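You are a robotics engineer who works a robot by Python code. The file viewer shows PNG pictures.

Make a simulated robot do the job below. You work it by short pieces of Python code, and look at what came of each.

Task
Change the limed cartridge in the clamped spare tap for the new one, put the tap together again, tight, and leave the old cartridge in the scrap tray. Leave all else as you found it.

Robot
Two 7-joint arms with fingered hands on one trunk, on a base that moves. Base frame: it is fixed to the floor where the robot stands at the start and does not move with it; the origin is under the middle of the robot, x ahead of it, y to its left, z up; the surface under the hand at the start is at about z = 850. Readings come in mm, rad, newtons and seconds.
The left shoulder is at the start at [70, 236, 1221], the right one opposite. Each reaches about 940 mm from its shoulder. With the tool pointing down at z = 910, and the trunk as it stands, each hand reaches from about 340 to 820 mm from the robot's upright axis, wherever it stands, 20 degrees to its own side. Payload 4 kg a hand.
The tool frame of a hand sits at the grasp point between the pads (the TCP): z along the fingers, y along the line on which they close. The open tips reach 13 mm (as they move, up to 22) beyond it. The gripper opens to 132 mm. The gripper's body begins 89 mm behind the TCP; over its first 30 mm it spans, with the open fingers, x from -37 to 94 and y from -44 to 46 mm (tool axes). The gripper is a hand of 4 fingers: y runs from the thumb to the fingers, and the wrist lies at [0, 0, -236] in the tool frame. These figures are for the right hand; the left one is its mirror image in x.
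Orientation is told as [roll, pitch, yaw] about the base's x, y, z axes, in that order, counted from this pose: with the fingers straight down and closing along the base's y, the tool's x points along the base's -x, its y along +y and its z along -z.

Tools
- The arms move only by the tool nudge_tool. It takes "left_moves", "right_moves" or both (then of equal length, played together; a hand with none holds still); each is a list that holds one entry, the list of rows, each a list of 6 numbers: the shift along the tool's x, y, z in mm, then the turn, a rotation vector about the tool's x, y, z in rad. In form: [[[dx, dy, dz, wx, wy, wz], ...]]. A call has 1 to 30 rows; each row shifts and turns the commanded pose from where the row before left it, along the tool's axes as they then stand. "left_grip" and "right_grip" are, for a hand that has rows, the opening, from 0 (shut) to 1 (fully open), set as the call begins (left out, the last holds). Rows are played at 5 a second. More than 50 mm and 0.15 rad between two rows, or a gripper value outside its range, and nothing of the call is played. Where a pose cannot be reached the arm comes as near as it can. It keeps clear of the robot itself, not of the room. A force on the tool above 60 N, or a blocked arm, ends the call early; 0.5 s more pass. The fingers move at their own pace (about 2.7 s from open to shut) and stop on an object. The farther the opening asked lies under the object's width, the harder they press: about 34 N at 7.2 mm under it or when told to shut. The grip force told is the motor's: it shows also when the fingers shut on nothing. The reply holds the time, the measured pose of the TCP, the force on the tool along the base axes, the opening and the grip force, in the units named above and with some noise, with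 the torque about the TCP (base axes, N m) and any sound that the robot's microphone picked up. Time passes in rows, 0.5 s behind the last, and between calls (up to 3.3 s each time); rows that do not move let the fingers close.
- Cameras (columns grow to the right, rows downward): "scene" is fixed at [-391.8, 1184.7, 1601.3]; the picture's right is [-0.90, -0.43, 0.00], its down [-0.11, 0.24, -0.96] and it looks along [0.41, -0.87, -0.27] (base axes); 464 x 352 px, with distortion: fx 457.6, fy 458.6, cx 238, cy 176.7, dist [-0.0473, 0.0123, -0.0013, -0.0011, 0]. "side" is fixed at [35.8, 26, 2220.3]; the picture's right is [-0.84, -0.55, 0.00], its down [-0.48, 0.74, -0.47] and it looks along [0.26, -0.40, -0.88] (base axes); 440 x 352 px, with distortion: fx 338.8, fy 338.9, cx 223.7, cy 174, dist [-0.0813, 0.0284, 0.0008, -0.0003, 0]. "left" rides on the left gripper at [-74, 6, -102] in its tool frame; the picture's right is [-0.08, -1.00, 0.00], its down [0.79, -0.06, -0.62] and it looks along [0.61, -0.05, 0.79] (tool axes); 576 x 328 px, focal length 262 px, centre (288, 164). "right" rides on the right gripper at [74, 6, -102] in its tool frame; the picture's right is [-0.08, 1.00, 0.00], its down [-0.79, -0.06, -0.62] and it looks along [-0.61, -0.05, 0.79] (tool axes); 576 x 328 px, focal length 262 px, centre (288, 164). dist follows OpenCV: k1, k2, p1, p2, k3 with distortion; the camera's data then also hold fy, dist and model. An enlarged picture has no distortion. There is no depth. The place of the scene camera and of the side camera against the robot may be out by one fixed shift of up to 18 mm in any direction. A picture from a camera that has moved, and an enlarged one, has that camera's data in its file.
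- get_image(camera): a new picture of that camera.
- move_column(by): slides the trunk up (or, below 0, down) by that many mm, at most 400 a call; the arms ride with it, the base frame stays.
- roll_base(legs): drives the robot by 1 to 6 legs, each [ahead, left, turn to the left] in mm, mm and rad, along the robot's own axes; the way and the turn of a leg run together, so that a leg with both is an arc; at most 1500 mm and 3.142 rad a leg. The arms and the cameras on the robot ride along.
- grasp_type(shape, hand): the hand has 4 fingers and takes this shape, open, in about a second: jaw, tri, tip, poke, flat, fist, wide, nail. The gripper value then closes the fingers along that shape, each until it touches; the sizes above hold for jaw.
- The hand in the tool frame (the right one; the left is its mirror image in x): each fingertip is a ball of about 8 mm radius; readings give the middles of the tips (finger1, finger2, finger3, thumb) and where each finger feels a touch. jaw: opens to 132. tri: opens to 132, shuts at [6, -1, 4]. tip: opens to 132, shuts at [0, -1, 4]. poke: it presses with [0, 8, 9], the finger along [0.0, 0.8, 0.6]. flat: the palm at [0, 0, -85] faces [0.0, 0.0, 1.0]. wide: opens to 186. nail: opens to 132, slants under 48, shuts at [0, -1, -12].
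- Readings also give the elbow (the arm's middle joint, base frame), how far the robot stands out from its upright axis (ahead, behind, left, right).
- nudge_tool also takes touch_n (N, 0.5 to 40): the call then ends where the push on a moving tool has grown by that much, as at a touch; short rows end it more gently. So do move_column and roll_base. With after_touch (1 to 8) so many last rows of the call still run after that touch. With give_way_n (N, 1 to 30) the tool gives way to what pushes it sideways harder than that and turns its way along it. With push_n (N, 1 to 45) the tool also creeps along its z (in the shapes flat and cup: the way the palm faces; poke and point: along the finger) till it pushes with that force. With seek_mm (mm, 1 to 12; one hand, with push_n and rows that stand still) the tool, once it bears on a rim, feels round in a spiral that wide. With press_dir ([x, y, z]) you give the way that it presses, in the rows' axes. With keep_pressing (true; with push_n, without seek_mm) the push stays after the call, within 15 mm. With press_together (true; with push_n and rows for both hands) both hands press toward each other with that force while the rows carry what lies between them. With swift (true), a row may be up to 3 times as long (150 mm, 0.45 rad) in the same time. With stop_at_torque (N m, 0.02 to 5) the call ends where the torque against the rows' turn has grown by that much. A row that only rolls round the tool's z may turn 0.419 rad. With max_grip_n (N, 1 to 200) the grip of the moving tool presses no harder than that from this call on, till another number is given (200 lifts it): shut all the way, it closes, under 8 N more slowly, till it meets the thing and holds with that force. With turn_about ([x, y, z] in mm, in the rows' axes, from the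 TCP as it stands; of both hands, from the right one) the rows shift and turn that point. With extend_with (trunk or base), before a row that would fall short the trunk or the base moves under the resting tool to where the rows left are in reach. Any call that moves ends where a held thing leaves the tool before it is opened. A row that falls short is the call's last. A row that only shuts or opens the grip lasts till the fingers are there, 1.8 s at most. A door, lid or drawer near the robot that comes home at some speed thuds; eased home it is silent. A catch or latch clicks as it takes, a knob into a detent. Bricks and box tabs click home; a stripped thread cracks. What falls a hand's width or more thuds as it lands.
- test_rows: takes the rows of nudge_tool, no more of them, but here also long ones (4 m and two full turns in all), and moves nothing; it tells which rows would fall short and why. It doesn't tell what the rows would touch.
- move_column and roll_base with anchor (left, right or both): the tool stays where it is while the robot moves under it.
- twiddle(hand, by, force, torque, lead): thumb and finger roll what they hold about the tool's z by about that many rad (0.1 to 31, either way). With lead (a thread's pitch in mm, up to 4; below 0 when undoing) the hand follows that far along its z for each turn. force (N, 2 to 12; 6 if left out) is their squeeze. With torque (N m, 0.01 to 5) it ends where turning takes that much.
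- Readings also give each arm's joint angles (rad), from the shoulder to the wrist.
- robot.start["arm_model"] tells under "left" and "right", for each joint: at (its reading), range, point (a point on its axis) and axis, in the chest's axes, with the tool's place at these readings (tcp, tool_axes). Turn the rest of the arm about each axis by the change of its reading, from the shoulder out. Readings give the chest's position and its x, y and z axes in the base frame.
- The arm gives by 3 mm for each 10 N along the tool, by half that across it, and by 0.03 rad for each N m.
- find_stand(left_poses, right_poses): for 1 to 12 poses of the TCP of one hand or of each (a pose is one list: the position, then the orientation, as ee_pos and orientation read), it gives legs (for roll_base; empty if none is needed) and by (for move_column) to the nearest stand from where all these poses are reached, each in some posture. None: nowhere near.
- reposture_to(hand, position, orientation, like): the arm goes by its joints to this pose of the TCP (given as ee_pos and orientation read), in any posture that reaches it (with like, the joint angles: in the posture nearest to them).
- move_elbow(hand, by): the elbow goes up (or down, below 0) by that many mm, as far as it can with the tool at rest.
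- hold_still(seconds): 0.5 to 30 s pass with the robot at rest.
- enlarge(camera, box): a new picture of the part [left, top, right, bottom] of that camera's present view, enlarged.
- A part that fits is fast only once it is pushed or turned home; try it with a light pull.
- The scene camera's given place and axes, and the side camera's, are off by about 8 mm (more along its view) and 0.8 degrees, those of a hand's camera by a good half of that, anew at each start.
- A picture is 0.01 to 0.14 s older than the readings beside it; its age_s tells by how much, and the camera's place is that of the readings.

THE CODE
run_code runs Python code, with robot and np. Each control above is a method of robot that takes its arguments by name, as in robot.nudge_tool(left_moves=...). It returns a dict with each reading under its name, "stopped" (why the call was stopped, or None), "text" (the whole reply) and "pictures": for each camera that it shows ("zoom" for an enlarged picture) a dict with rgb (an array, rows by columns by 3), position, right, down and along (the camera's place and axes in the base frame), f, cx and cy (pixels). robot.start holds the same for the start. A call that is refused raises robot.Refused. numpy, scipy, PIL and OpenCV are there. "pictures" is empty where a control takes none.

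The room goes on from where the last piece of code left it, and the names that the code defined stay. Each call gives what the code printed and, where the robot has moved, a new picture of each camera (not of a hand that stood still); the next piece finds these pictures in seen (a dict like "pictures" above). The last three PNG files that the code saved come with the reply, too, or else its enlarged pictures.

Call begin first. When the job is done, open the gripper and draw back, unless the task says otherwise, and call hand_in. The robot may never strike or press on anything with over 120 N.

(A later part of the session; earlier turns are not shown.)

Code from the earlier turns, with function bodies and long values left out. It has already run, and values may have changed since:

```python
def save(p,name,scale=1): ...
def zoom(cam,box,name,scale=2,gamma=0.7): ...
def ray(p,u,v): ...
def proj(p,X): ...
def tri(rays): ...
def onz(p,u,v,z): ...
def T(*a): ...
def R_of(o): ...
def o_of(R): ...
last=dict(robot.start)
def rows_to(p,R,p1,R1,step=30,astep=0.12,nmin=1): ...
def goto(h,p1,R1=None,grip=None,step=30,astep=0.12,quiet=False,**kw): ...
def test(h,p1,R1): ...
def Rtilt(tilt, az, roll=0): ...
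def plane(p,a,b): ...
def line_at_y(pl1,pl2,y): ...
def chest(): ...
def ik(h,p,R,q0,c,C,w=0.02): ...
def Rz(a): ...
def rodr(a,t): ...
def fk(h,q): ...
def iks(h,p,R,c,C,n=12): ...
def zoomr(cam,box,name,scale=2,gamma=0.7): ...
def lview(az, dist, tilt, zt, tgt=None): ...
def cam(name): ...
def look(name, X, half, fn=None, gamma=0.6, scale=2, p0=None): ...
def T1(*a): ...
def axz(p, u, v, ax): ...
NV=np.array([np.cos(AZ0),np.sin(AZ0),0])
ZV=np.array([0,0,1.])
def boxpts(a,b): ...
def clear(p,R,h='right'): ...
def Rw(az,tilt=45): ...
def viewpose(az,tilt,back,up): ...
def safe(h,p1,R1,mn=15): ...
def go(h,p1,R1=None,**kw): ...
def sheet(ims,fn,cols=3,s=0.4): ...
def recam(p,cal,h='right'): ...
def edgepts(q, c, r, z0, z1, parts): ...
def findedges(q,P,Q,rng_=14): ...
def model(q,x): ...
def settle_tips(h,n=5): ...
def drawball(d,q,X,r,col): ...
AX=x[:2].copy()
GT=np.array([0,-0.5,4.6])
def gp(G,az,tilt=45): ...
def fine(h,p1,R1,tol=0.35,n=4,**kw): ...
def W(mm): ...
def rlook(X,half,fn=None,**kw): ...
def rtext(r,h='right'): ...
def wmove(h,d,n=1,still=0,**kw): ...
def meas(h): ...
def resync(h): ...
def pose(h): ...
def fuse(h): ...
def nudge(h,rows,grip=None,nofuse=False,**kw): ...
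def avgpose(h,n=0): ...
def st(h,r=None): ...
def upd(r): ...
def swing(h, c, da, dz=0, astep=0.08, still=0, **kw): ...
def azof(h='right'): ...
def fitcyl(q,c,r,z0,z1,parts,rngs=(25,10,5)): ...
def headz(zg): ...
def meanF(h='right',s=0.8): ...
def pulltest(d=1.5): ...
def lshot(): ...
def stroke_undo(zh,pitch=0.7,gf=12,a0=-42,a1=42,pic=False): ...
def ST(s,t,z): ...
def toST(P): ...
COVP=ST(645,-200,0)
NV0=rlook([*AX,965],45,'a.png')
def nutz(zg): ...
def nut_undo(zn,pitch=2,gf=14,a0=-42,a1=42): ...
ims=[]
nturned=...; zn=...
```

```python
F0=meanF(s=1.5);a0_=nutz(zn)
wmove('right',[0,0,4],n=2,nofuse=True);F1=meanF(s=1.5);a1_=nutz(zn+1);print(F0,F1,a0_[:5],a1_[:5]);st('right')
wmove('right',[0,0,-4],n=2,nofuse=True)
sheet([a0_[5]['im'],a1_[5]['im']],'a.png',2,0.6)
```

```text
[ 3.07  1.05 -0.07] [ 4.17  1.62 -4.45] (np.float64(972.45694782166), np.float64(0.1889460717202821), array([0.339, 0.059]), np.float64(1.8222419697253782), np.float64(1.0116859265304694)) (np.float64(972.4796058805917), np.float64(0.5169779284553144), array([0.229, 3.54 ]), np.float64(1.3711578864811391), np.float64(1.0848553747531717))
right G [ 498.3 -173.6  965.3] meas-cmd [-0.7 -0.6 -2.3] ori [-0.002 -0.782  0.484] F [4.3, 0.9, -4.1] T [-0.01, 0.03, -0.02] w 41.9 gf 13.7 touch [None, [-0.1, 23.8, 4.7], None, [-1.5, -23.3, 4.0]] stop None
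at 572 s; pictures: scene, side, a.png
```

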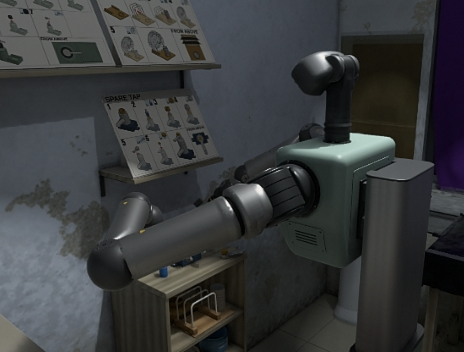

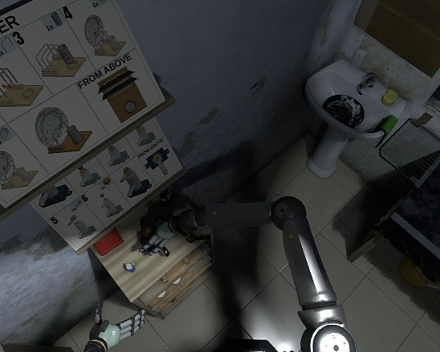

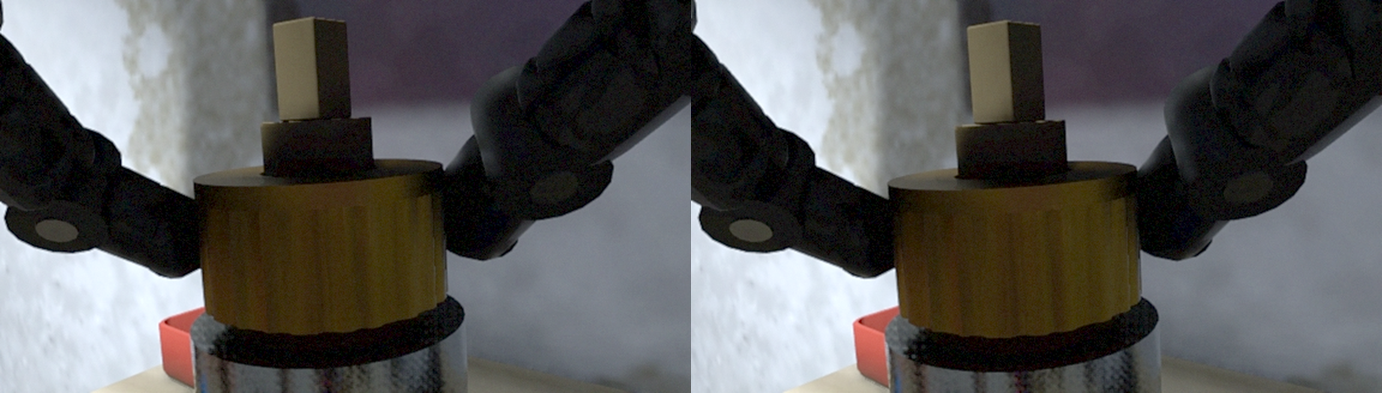

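```python
def nut_undo(zn,pitch=1.5,gf=14,a0=-42,a1=42):
    nudge('right',[[0]*6]*2,grip=W(60))
    if abs(a0-azof())>1:swing('right',AX,np.radians(a0-azof()),astep=0.13,still=1)
    z,l,y2,e,e2,q=nutz(zn)
    if abs(z-zn)>1.5:z=zn
    go('right',*gp([*AX,z-11],a0),quiet=True)
    r=nudge('right',[[0]*6]*4,grip=W(36),max_grip_n=gf);F0=r['right_force'];w0=r['right_width']
    r=swing('right',AX,np.radians(a1-a0),dz=pitch*(a1-a0)/360,astep=0.1,nofuse=True)
    pt=pulltest(4)
    print(nturned,'z %.2f lat %.1f'%(z,l),y2.round(1),'e %.1f %.1f'%(e,e2),F0,w0,'end',r['right_force'],r['right_ft_torque'],r['right_width'],r['stopped'],'pull',pt)
    return z+pitch*(a1-a0)/360,q,r,pt
ims=[]
for i in range(9):
    zn,q,r,pt=nut_undo(zn);nturned+=84;ims.append(q['im'])
    if r['stopped'] or pt[2]>-2.2:break
sheet(ims,'a.png',3,0.4)
```

```text
168 z 972.23 lat -1.1 [-1.3  0.3] e 1.2 0.5 [1.8, -1.7, -0.5] 41.4 end [6.5, 3.0, -0.3] [0.05, 0.0, -0.05] 40.8 None pull [ 0.7  0.3 -4.1]
252 z 972.68 lat 0.4 [-0.   0.9] e 2.0 1.0 [1.7, 1.2, 0.4] 42.2 end [3.2, 2.7, -0.4] [0.03, 0.0, 0.0] 40.6 None pull [ 1.8 -0.5 -5.3]
336 z 972.93 lat -0.0 [-0.3  0.1] e 1.0 0.4 [0.3, -0.1, 0.1] 41.0 end [1.4, 2.1, -0.6] [0.03, 0.01, -0.04] 40.7 None pull [ 1.   0.4 -4.7]
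420 z 973.33 lat 0.3 [0.1 1. ] e 2.0 0.7 [0.4, -0.1, -0.5] 42.1 end [-0.2, -0.3, -0.1] [0.0, 0.03, -0.07] 41.5 None pull [-0.9 -0.  -6.9]
504 z 973.72 lat -0.2 [-0.5  0.6] e 1.6 1.3 [0.6, 0.1, -0.4] 41.0 end [1.0, 1.4, 1.3] [0.0, 0.03, -0.03] 40.3 None pull [-0.8  1.  -6.5]
588 z 974.01 lat -0.7 [-1.   0.3] e 2.2 0.9 [0.0, -2.3, -0.3] 42.1 end [4.9, 1.9, 0.2] [0.01, -0.03, -0.06] 41.9 None pull [-0.2 -0.2 -4. ]
672 z 974.31 lat 0.5 [0.2 0.3] e 1.6 0.9 [0.7, -0.2, 0.2] 42.6 end [-0.3, 0.1, 0.6] [0.01, 0.01, -0.05] 41.8 None pull [-1.5  0.2 -7.5]
756 z 974.67 lat -0.9 [-1.1  1.1] e 0.7 0.5 [1.6, -1.6, -1.0] 42.4 end [2.7, 1.2, 0.7] [0.0, 0.02, -0.06] 41.6 None pull [ 0.7  0.4 -4.9]
840 z 975.01 lat -1.2 [-1.4  0.8] e 1.8 0.7 [-1.2, -0.4, -0.1] 42.4 end [2.8, 1.7, -0.4] [0.05, 0.03, -0.03] 41.5 None pull [ 0.4  0.4 -4.4]
at 702 s; pictures: scene, right, side, a.png
```

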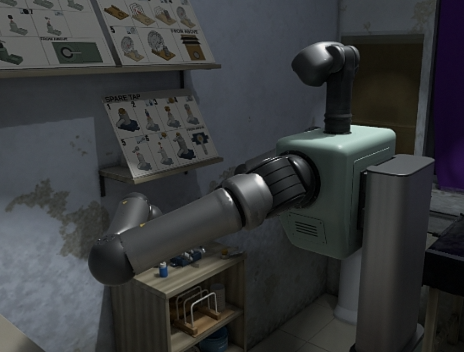

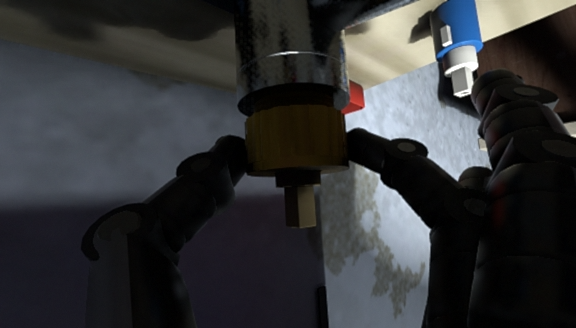

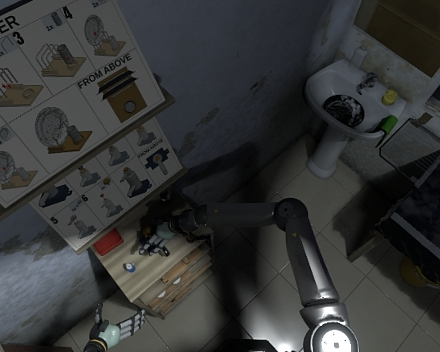

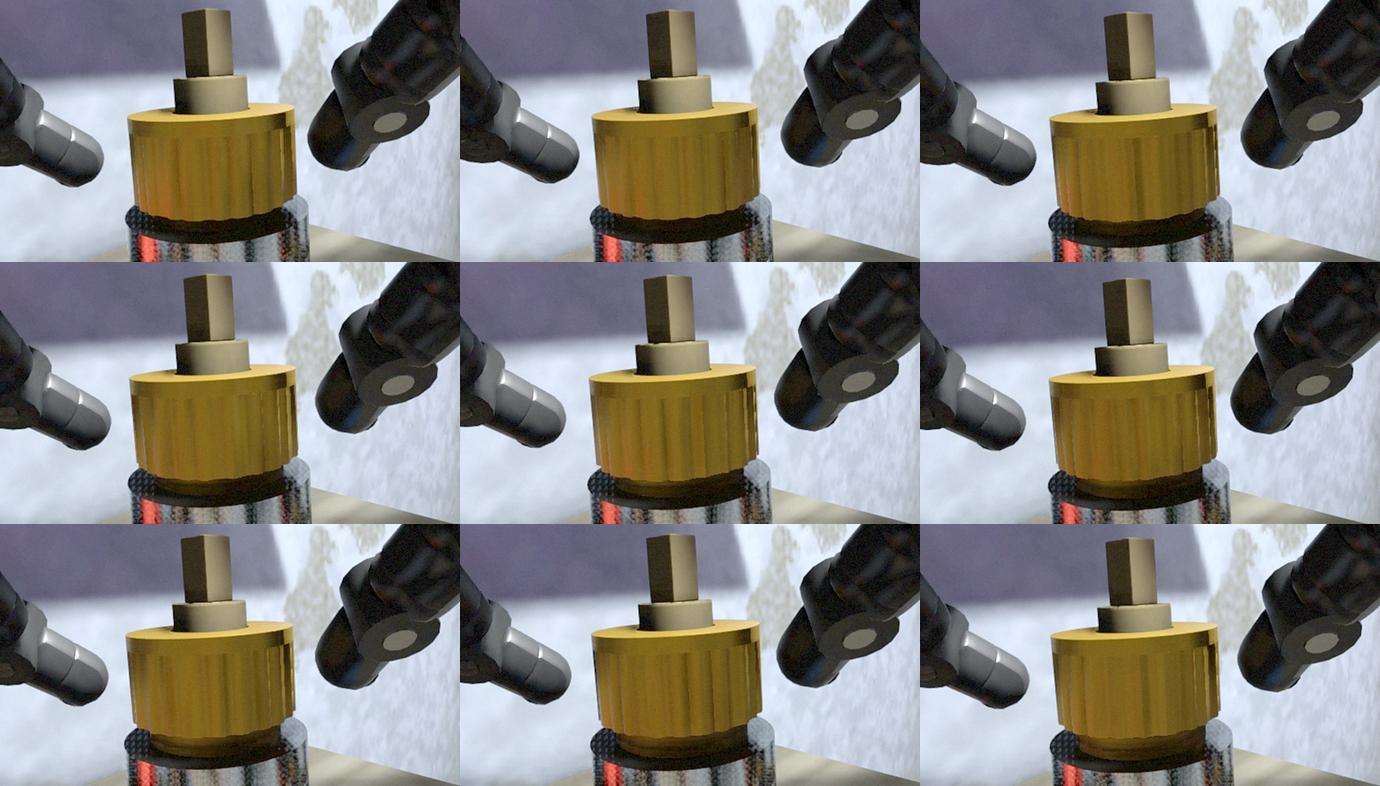

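```python
ims=[]
for i in range(9):
    zn,q,r,pt=nut_undo(zn);nturned+=84;ims.append(q['im'])
    if r['stopped'] or pt[2]>-2.2:break
sheet(ims[-3:],'a.png',3,0.4)
```

```text
924 z 975.18 lat 0.3 [0.  0.9] e 1.3 0.5 [0.9, -1.7, 1.0] 42.5 end [2.5, 1.0, 0.1] [0.02, 0.02, -0.04] 42.6 None pull [ 1.2  0.5 -4.3]
1008 z 975.69 lat 0.7 [0.5 1.1] e 1.5 0.5 [1.8, -0.9, -0.1] 41.3 end [3.7, -0.7, 0.8] [0.0, -0.04, -0.01] 39.4 None pull [ 0.7 -0.3 -6.7]
1092 z 975.81 lat 0.5 [0.3 0.3] e 0.8 0.4 [1.7, -1.3, 0.8] 40.9 end [2.6, -0.3, -0.2] [0.04, 0.06, 0.03] 40.5 None pull [-0.8  0.6 -1.4]
at 747 s; pictures: scene, side, a.png
```

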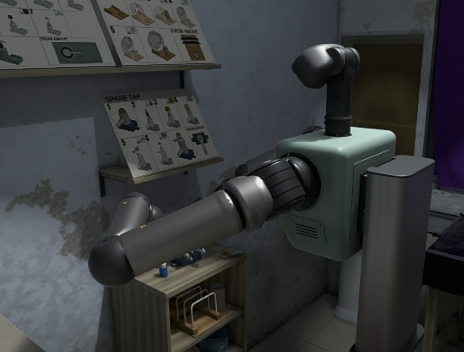

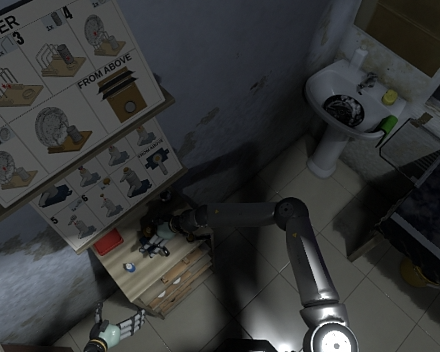

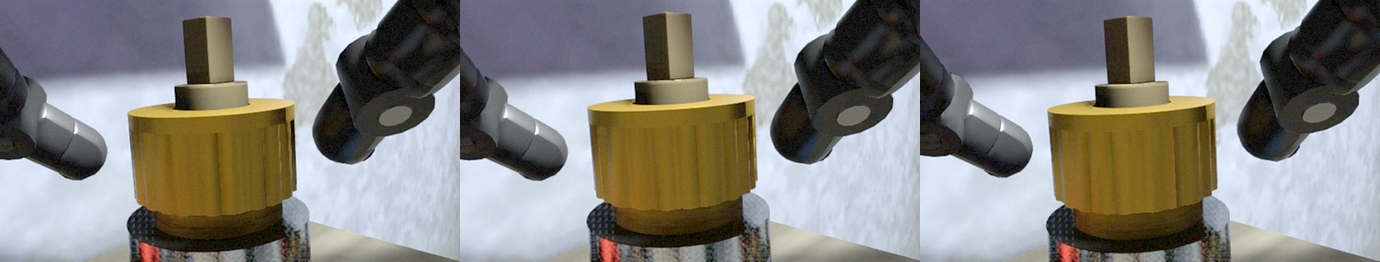

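```python
nudge('right',[[0]*6]*3,grip=W(60))
swing('right',AX,np.radians(0-azof()),astep=0.1,still=1)
z,l,y2,e,e2,q=nutz(zn);print(z,l,y2);NUT_FREE_Z=z
go('right',*gp([*AX,z-4.7],0,30),astep=0.06)
go('right',*gp([*AX,z-4.7],0,30))
r=nudge('right',[[0]*6]*6,grip=W(34),max_grip_n=18);st('right')
NUT_G0=pose('right')[0]+pose('right')[1]@GT
for i in range(2):
    r=wmove('right',[0,0,5],n=3,touch_n=5,nofuse=True);print(meanF(),r['stopped'])
    if r['stopped']:break
q=rlook([*AX,965],45,'a.png');print(clear(*gp([*AX,1028],0,30)))
```

```text
977.547506528201 -0.4843352858059479 [-0.841  0.072]
right G [ 497.8 -173.9  973.5] meas-cmd [ 1.  -0.8  1.3] ori [ 0.003 -0.52  -0.253] F [-0.4, -0.6, 1.0] T [0.01, 0.04, 0.03] w 59.9 gf 0.1 touch None stop None
right G [ 497.4 -173.8  973.1] meas-cmd [ 0.4 -0.7  0.7] ori [-0.001 -0.519 -0.248] F [0.1, 0.8, 1.1] T [0.01, 0.04, 0.0] w 59.9 gf 0.2 touch None stop None
right G [ 497.4 -173.8  973.1] meas-cmd [ 0.6 -0.9  0.6] ori [ 0.001 -0.52  -0.253] F [0.7, -0.7, 0.1] T [0.05, -0.04, 0.02] w 41.3 gf 18.1 touch [None, [1.2, 22.8, 4.7], None, [-0.8, -23.4, 3.7]] stop None
[-0.01  0.2  -1.11] None
[ 0.06  0.04 -1.04] None
(27.4, 177.5)
at 759 s; pictures: scene, right, side, a.png
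```

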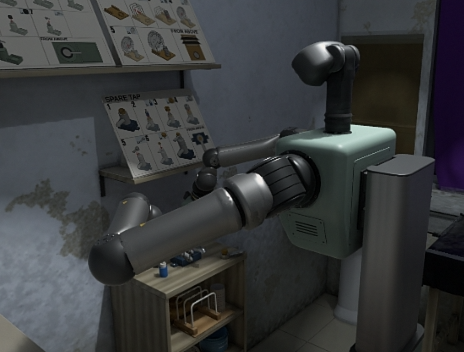

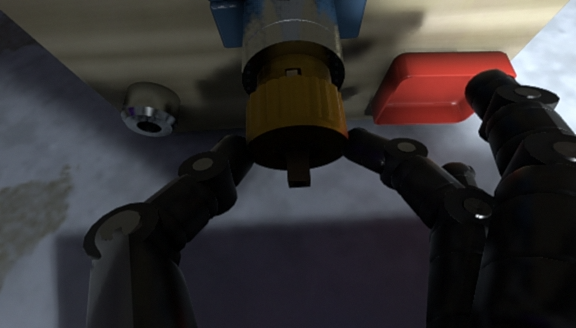

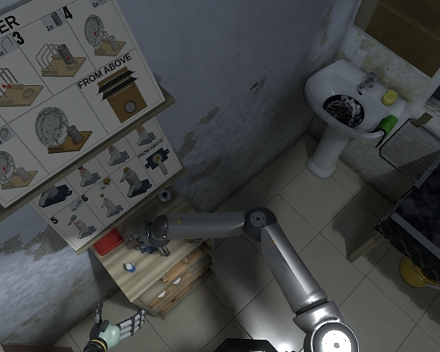

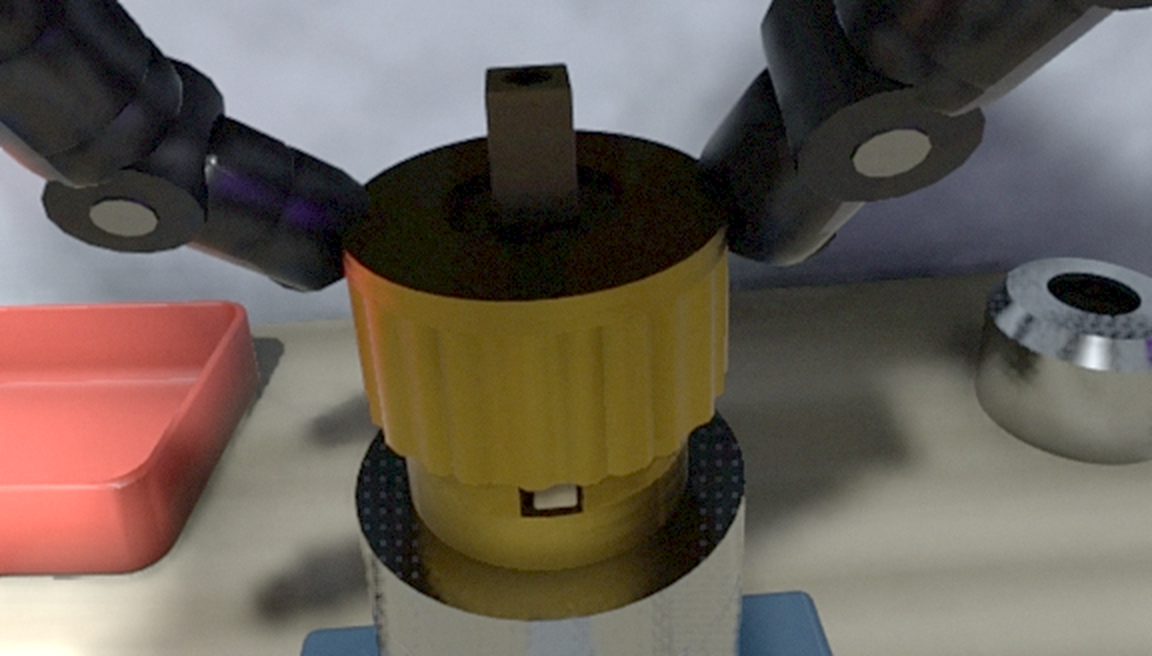

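```python
r=wmove('right',[0,0,44],n=11,touch_n=5,nofuse=True);st('right')
L=look('left',[*AX,985],60,'b.png')
NUTP=ST(555,-210,0)
go('right',*gp(ST(470,-110,1027),5,30),step=12,astep=0.06,touch_n=6)
go('right',*gp(ST(470,-205,990),25,30),step=15,astep=0.06)
go('right',*gp(ST(500,-210,920),25,30),step=15)
go('right',*gp(NUTP+ZV*895,25,30),step=10,touch_n=4)
print(last['right_joint angles'],last['right_elbow'],clear(*pose('right')))
P,R=pose('right');print([toST(P+R@np.array(t)) for t in last['right_fingertips']])
q=rlook(NUTP+ZV*880,60,'a.png')
```

```text
right G [ 497.4 -173.8 1027.1] meas-cmd [-0.9 -0.4 -0.5] ori [ 0.001 -0.521 -0.249] F [0.1, 0.0, -1.5] T [-0.01, 0.01, -0.01] w 40.4 gf 18.2 touch [None, [1.3, 23.2, 5.2], None, [-0.5, -23.2, 4.1]] stop None
right G [ 428.1 -223.  1027.1] meas-cmd [-0.4 -0.7  0.3] ori [ 0.    -0.521 -0.161] F [0.0, 0.4, -1.6] T [-0.02, 0.0, 0.0] w 40.6 gf 17.7 touch [None, [0.4, 22.9, 4.7], None, [0.1, -23.8, 3.7]] stop None
right G [ 405.  -314.6  989.9] meas-cmd [ 0.4  0.3 -0.2] ori [ 0.003 -0.523  0.185] F [0.1, 0.8, -0.6] T [0.01, 0.0, -0.02] w 40.6 gf 18.1 touch [None, [0.9, 22.6, 5.7], None, [0.1, -23.3, 4.4]] stop None
right G [ 432.5 -327.2  919.8] meas-cmd [-0.3 -0.5 -0.4] ori [-0.001 -0.522  0.188] F [-0.4, 0.0, -0.6] T [0.0, 0.0, 0.0] w 40.3 gf 17.7 touch [None, [1.3, 23.5, 4.5], None, [-0.4, -23.0, 3.7]] stop None
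right G [ 486.  -340.3  894.9] meas-cmd [ 0.2  0.8 -0.2] ori [-0.003 -0.522  0.188] F [-0.3, -0.1, -1.2] T [0.04, 0.01, 0.03] w 40.3 gf 17.4 touch [None, [0.6, 23.2, 4.4], None, [0.0, -23.0, 3.5]] stop None
[1.408, 0.634, -1.826, 1.021, -0.677, 0.066, 0.012] [57.4, -365.5, 1272.1] (59.4, 44.3)
[array([ 503.4, -147.9,  884.9]), array([ 543.1, -183.9,  894.1]), array([ 539.6, -131.6,  906.4]), array([ 565.9, -235.7,  897.1])]
at 773 s; pictures: scene, right, side, b.png, a.png
```

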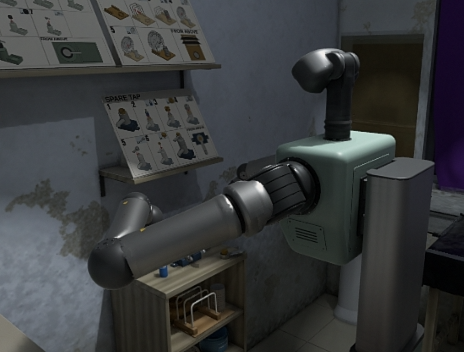

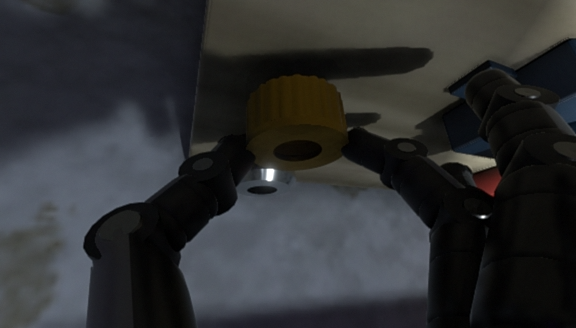

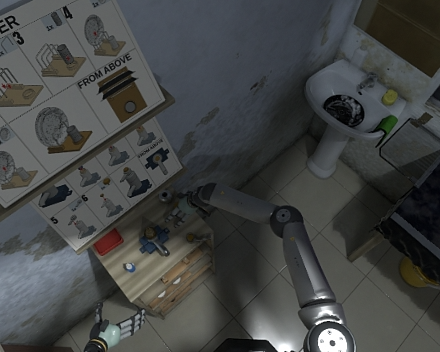

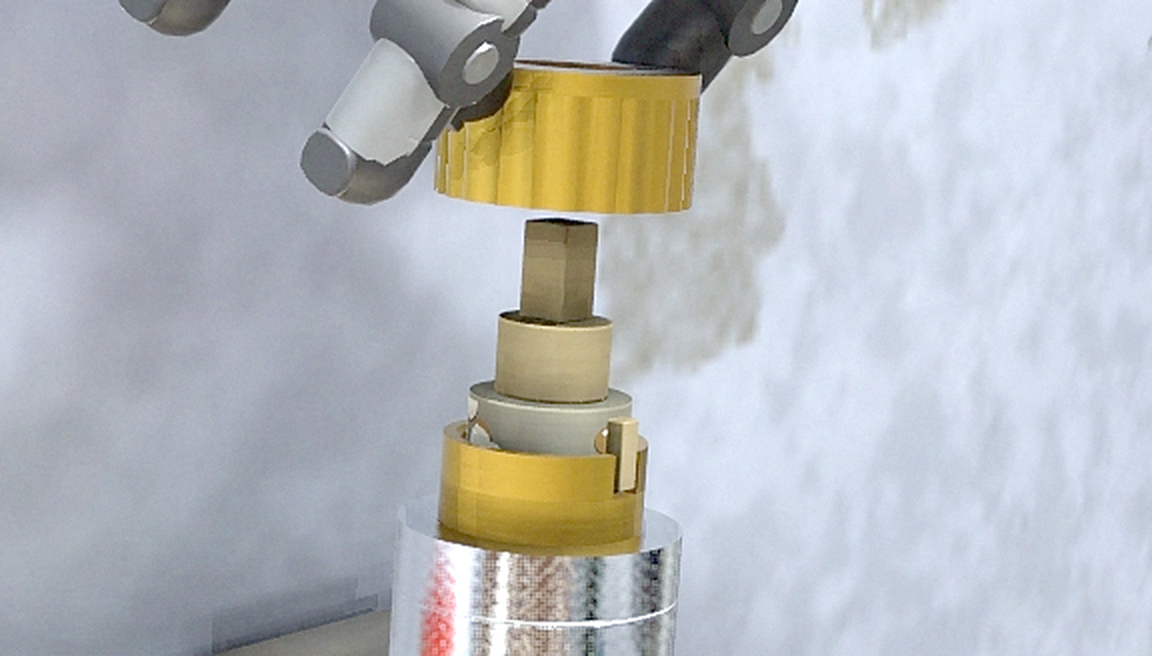

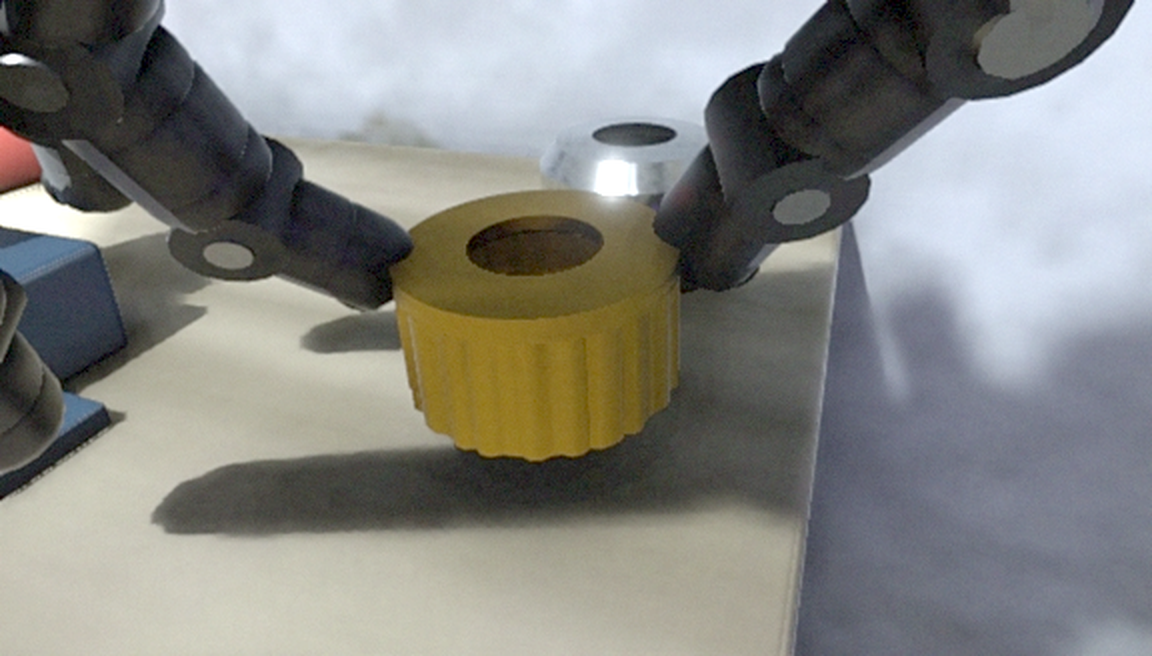

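```python
go('right',*gp(NUTP+ZV*880,25,30),step=5,touch_n=3)
r=wmove('right',[0,0,-13],n=13,touch_n=2.5);st('right')
NUT_G=pose('right')[0]+pose('right')[1]@GT
nudge('right',[[0]*6]*3,grip=W(60));st('right')
q=rlook(NUTP+ZV*865,50,'a.png')
wmove('right',[0,0,40],n=4,touch_n=4)
go('right',*gp(ST(480,-190,960),20,38),quiet=True)
go('right',*gp(ST(470,-120,1030),20,40),quiet=True)
CV=[]
for az in(30,-30,0):
    go('right',*gp(np.array([*AX,1022])-20*NV,az,40),quiet=True)
    CV.append(rlook([*AX,968],38))
sheet([CV[0]['im'],CV[1]['im']],'b.png',1,1);CV[2]['im'].save('c.png')
```

```text
right G [ 486.3 -340.6  880.1] meas-cmd [ 1.2 -0.2  0.2] ori [-0.003 -0.522  0.188] F [-0.4, -0.1, -0.5] T [-0.02, 0.01, -0.02] w 40.4 gf 18.1 touch [None, [1.5, 22.7, 5.0], None, [0.3, -22.9, 3.9]] stop None
right G [ 487.1 -340.1  871.2] meas-cmd [0. 0. 0.] ori [-0.003 -0.522  0.188] F [-0.2, 0.1, 1.6] T [0.0, -0.01, -0.01] w 40.7 gf 17.9 touch [None, [0.9, 22.7, 5.6], None, [-0.4, -23.0, 3.6]] stop stopped in row 10 (right hand): the force on the tool changed by as much as was asked; the commanded pose now lies on the row's line, as far along as the tool got
right G [ 487.1 -340.1  871.2] meas-cmd [ 0.2  0.  -0.2] ori [-0.003 -0.522  0.188] F [-0.4, 0.4, -0.2] T [0.04, 0.0, 0.01] w 60.2 gf 0.1 touch None stop None
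at 788 s; pictures: scene, right, side, a.png, b.png, c.png
```

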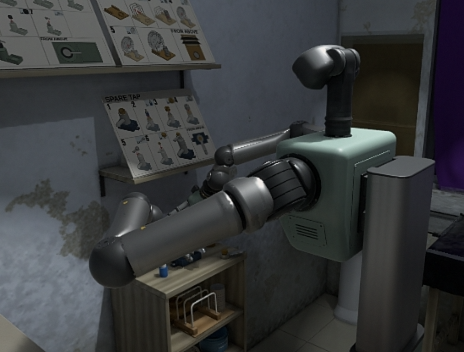

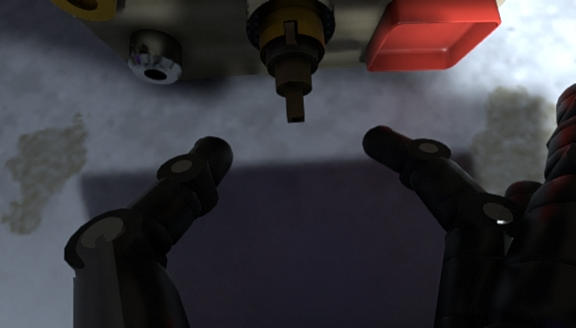

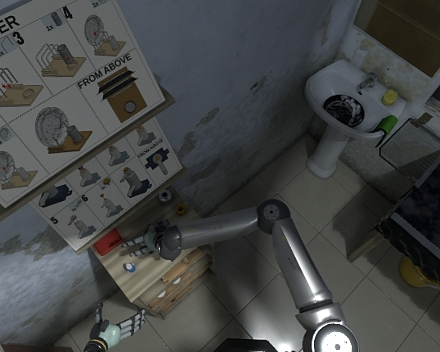

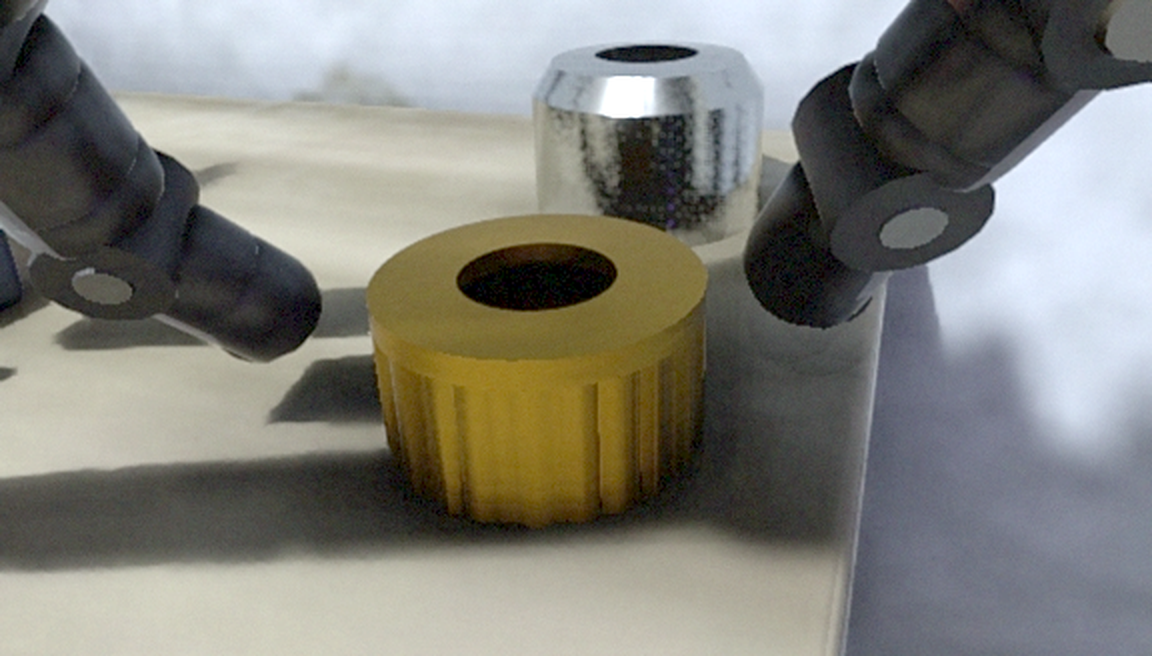

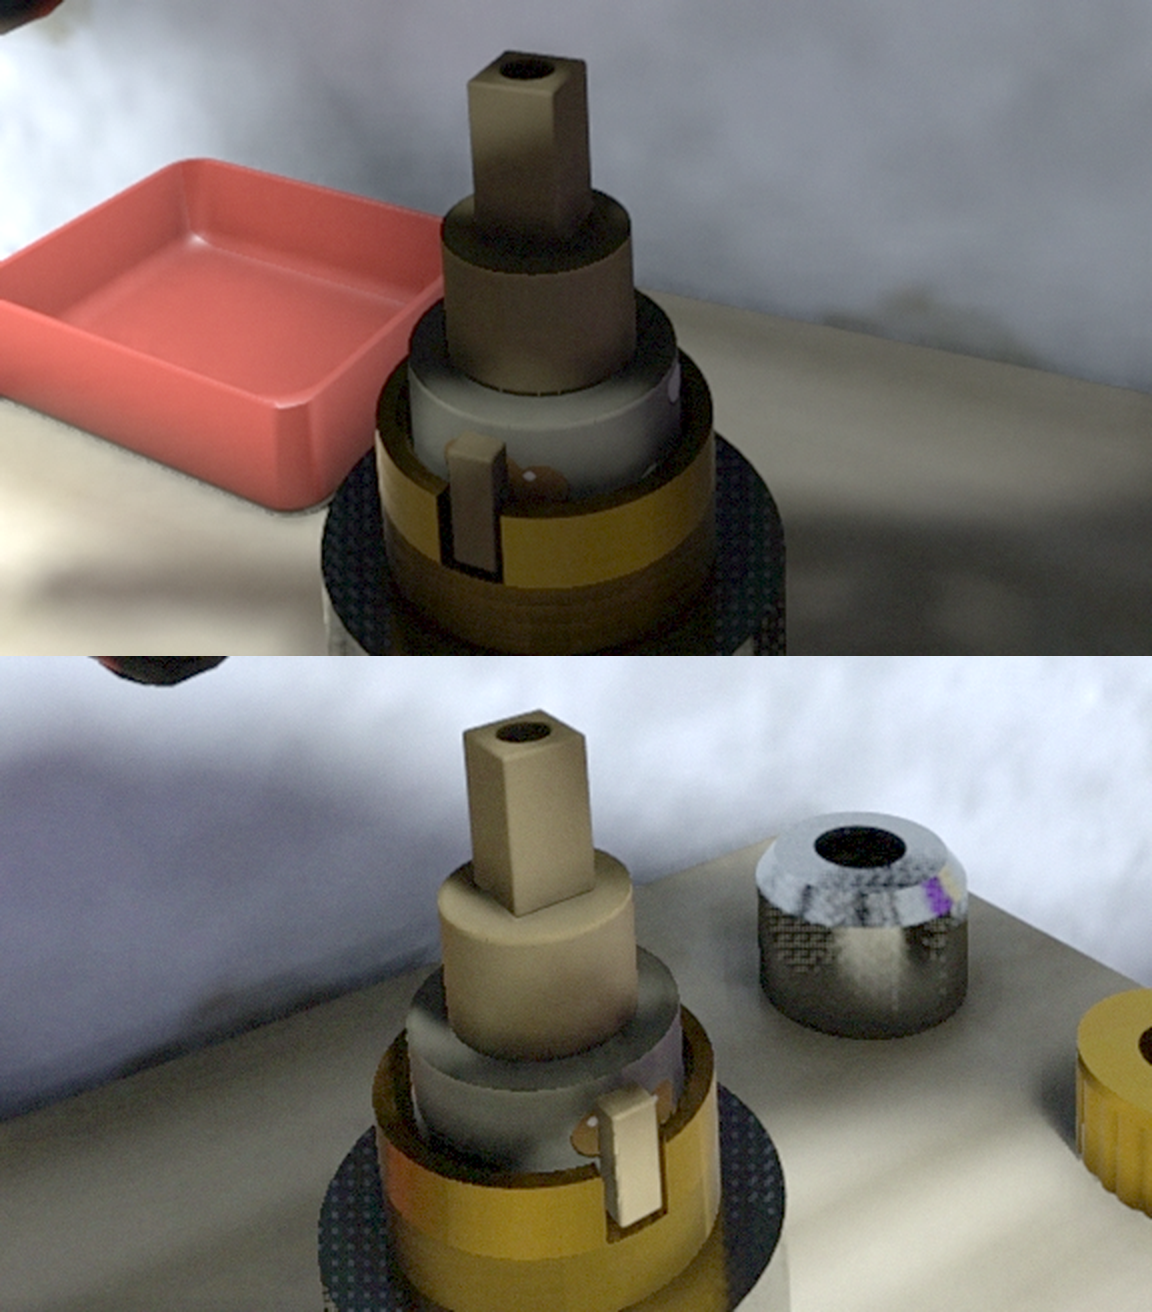

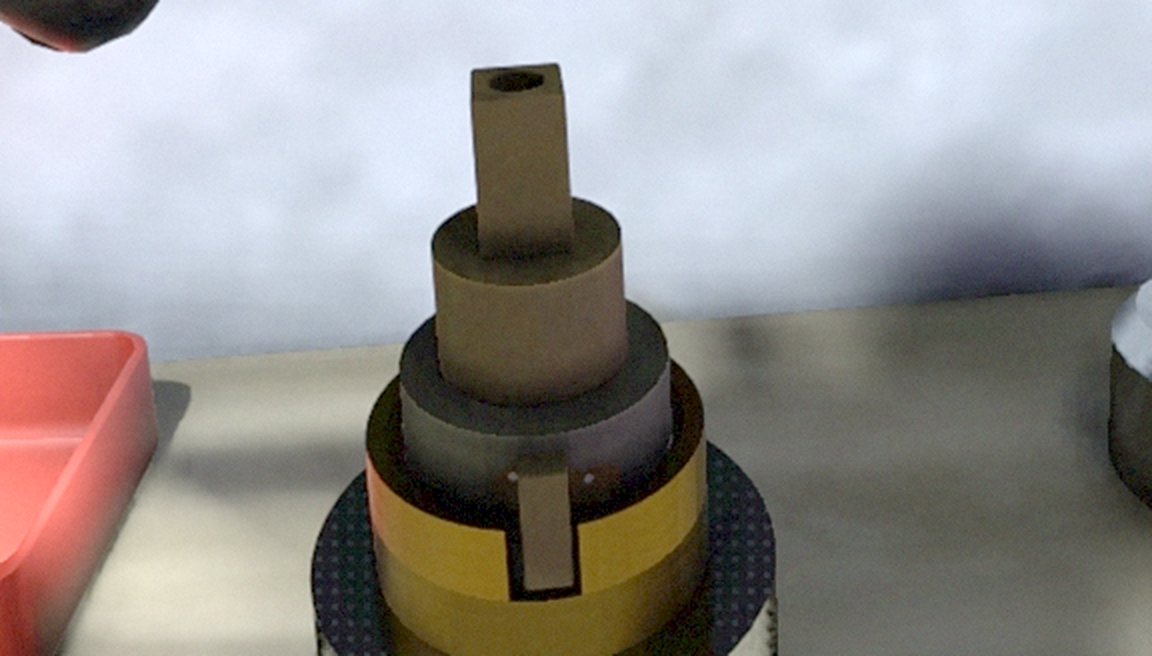

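```python
c2=CV[2]
for nm,a_,b_ in [('collar top',(432,247),(621,235)),('cart top',(400,372),(668,355)),('sleeve top',(366,443),(705,420)),('body top',(311,570),(775,543))]:
    print(nm,axz(c2,*a_,AX),axz(c2,*b_,AX))
X,e=T1((CV[0],527,69),(CV[1],523,732-656),(c2,516,81));print('stem',toST(X),e)
for nm,o in dict(notchL_bot=[(440,566),(608,1243-656),(510,602)],notchR_bot=[(503,584),(667,1216-656),(581,596)],notchL_top=[(437,491),(603,1170-656),(505,531)],notchR_top=[(501,516),(665,1143-656),(578,525)],lugL_bot=[(454,560),(622,1228-656),(526,590)],lugR_bot=[(495,572),(662,1210-656),(573,586)]).items():
    Y,e=T1(*[(CV[i],*o[i]) for i in range(3)]);print(nm,toST(Y)-toST(X)*[1,1,0],e)
nudge('right',[[0]*6]*2,grip=W(40))
go('right',*gp([*AX,1010],0,45),quiet=True)
go('right',*gp([*AX,975],0,45),step=8,touch_n=5);go('right',*gp([*AX,975],0,45))
r=nudge('right',[[0]*6]*6,grip=W(8),max_grip_n=22);st('right')
REF0=rlook([*AX,968],42,'a.png')
for i in range(3):
    r=wmove('right',[0,0,4],n=2,touch_n=10,nofuse=True);print(meanF(),r['stopped'])
    if r['stopped']:break
q=rlook([*AX,968],42,'b.png')
```

```text
collar top (10.3, 980.81) (-10.7, 980.95)
cart top (14.75, 966.19) (-15.58, 966.36)
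sleeve top (19.09, 958.25) (-19.6, 958.53)
body top (26.31, 944.23) (-27.34, 944.01)
stem [522.8 -45.7 999.9] [0.4 0.6 0.7]
notchL_bot [-18.3   3.2 951.5] [0.7 0.8 0.6]
notchR_bot [-18.3  -4.  951.5] [0.9 1.1 0.5]
notchL_top [-18.1   3.3 959.9] [0.9 0.8 0.6]
notchR_top [-18.3  -4.1 959.8] [0.7 0.8 0.7]
lugL_bot [-18.3   1.5 952.6] [0.8 0.9 0.6]
lugR_bot [-18.5  -3.2 952.8] [0.9 1.1 0.6]
right G [ 497.4 -173.4  974.9] meas-cmd [ 0.4  0.3 -0.4] ori [ 0.    -0.785 -0.255] F [0.2, -1.0, -0.5] T [-0.03, -0.01, -0.02] w 41.3 gf 0.0 touch None stop None
right G [ 497.3 -173.5  975. ] meas-cmd [ 0.3  0.7 -0.4] ori [ 0.    -0.785 -0.255] F [0.9, 0.1, 0.6] T [-0.02, -0.01, 0.02] w 41.3 gf 0.1 touch None stop None
right G [ 497.3 -173.5  975. ] meas-cmd [ 0.6  0.7 -0.3] ori [ 0.002 -0.785 -0.255] F [1.1, -0.2, 0.2] T [0.01, -0.04, -0.01] w 19.4 gf 9.9 touch [None, [0.7, 10.8, 5.1], None, [0.7, -10.6, 3.1]] stop None
[ 0.37  0.34 -0.48] None
[ 0.47  0.99 -0.26] None
[ 0.47  0.69 -0.56] None
at 799 s; pictures: scene, right, side, a.png, b.png
```

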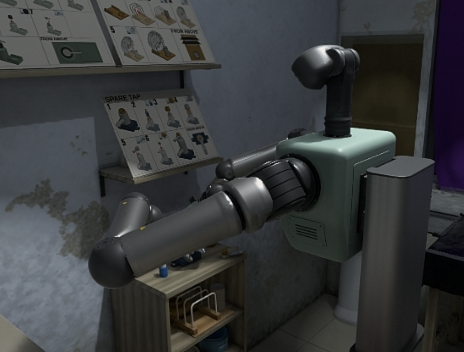

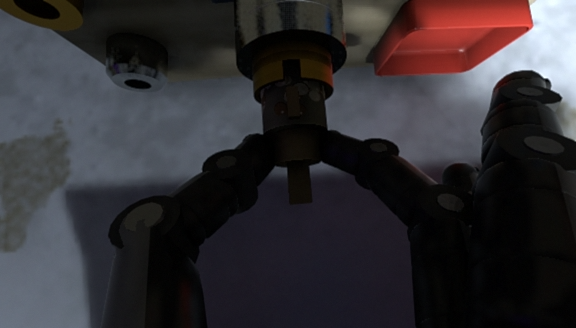

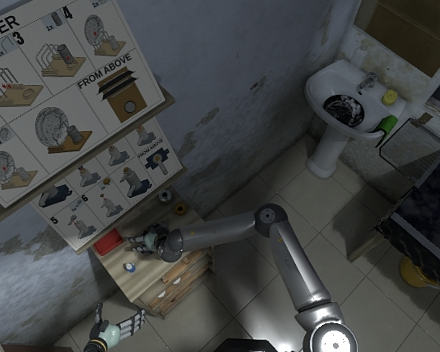

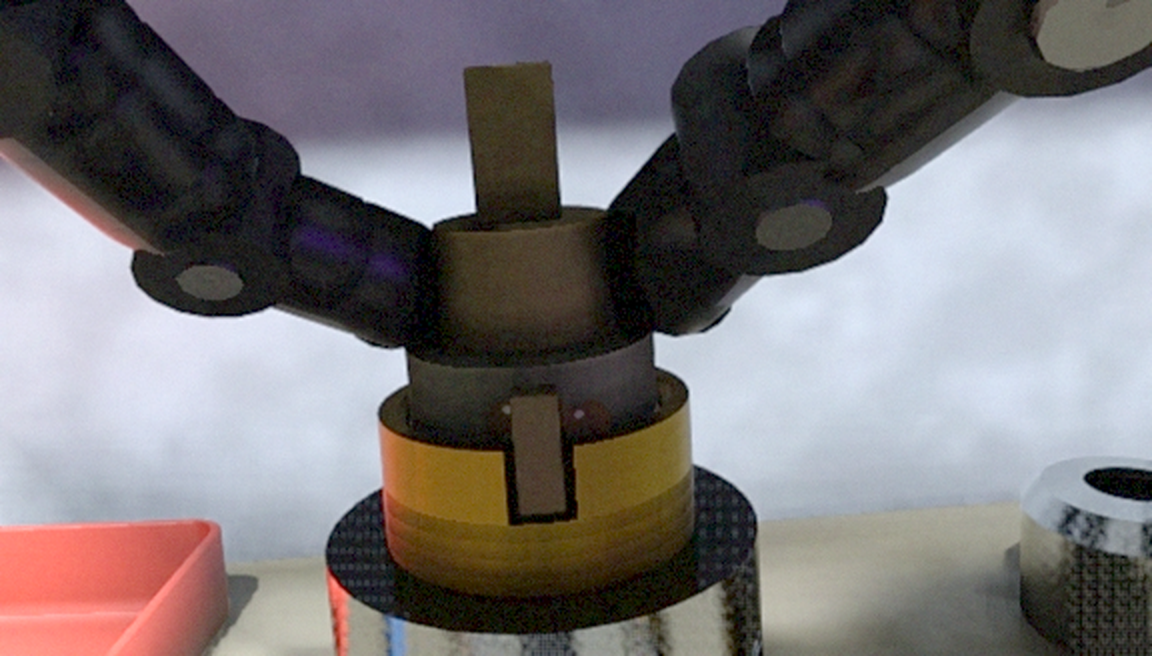

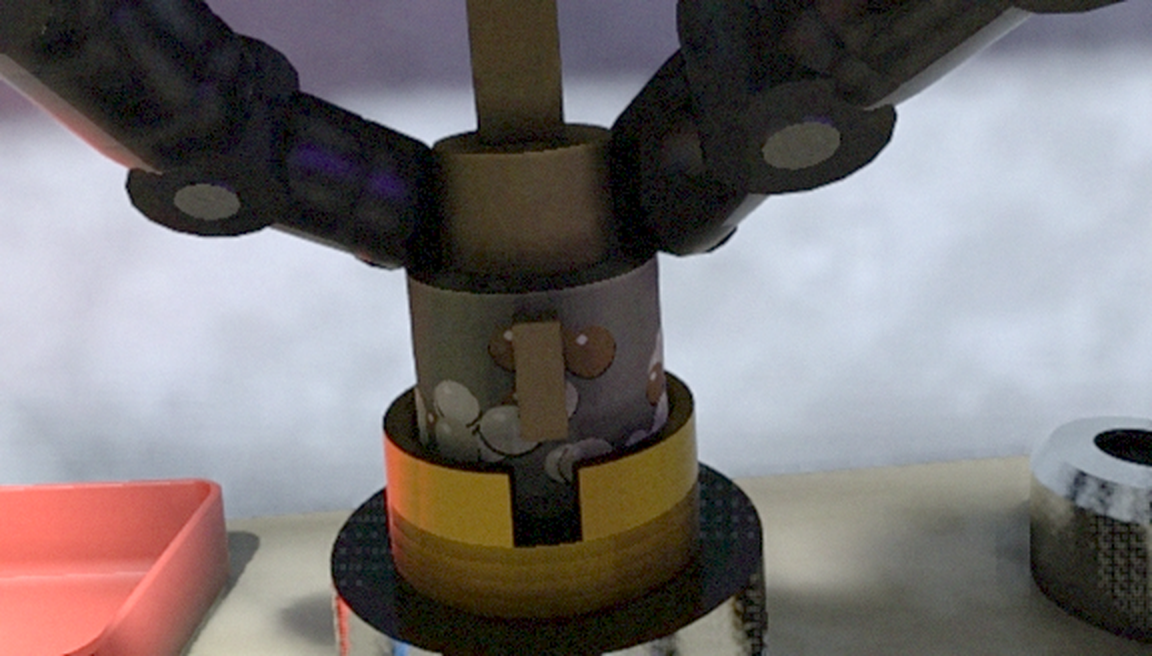

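```python
r=wmove('right',[0,0,30],n=10,touch_n=6,nofuse=True);st('right')
REF1=rlook([*AX,975],48,'a.png');LREF1=look('left',[*AX,975],50,'b.png')
LVIEW=pose('left');print(toST(LVIEW[0]))
go('right',*gp(ST(400,-20,1020),0,45),step=15)
go('left',LVIEW[0]+ST(-110,110,30),LVIEW[1]);print(last['left_joint angles'],last['left_elbow'])
```

```text
right G [ 497.3 -173.5 1017. ] meas-cmd [-0.1 -1.4  1. ] ori [ 0.    -0.785 -0.255] F [-0.1, 0.0, 0.3] T [0.04, 0.02, 0.02] w 19.5 gf 10.2 touch [None, [0.9, 11.0, 4.0], None, [0.8, -10.7, 3.0]] stop None
[ 343.4  199.1 1026.3]
right G [ 382.7 -118.5 1019.8] meas-cmd [-0.  -0.6 -0.4] ori [ 0.002 -0.79  -0.253] F [-0.7, -0.2, -0.3] T [-0.01, -0.02, 0.02] w 20.0 gf 10.3 touch [None, [1.5, 10.9, 3.7], None, [0.7, -10.1, 3.4]] stop None
left G [ 304.2  239.4 1052.8] meas-cmd [ 0.1  0.4 -0.2] ori [0.002 0.783 1.92 ] F [0.0, -0.1, 0.0] T [0.04, 0.01, 0.02] w 131.9 gf 0.1 touch None stop None
[0.782, 1.599, -0.995, 2.351, -0.642, 0.058, -0.253] [48.9, 667.1, 1332.2]
at 806 s; pictures: scene, right, left, side, a.png, b.png
```

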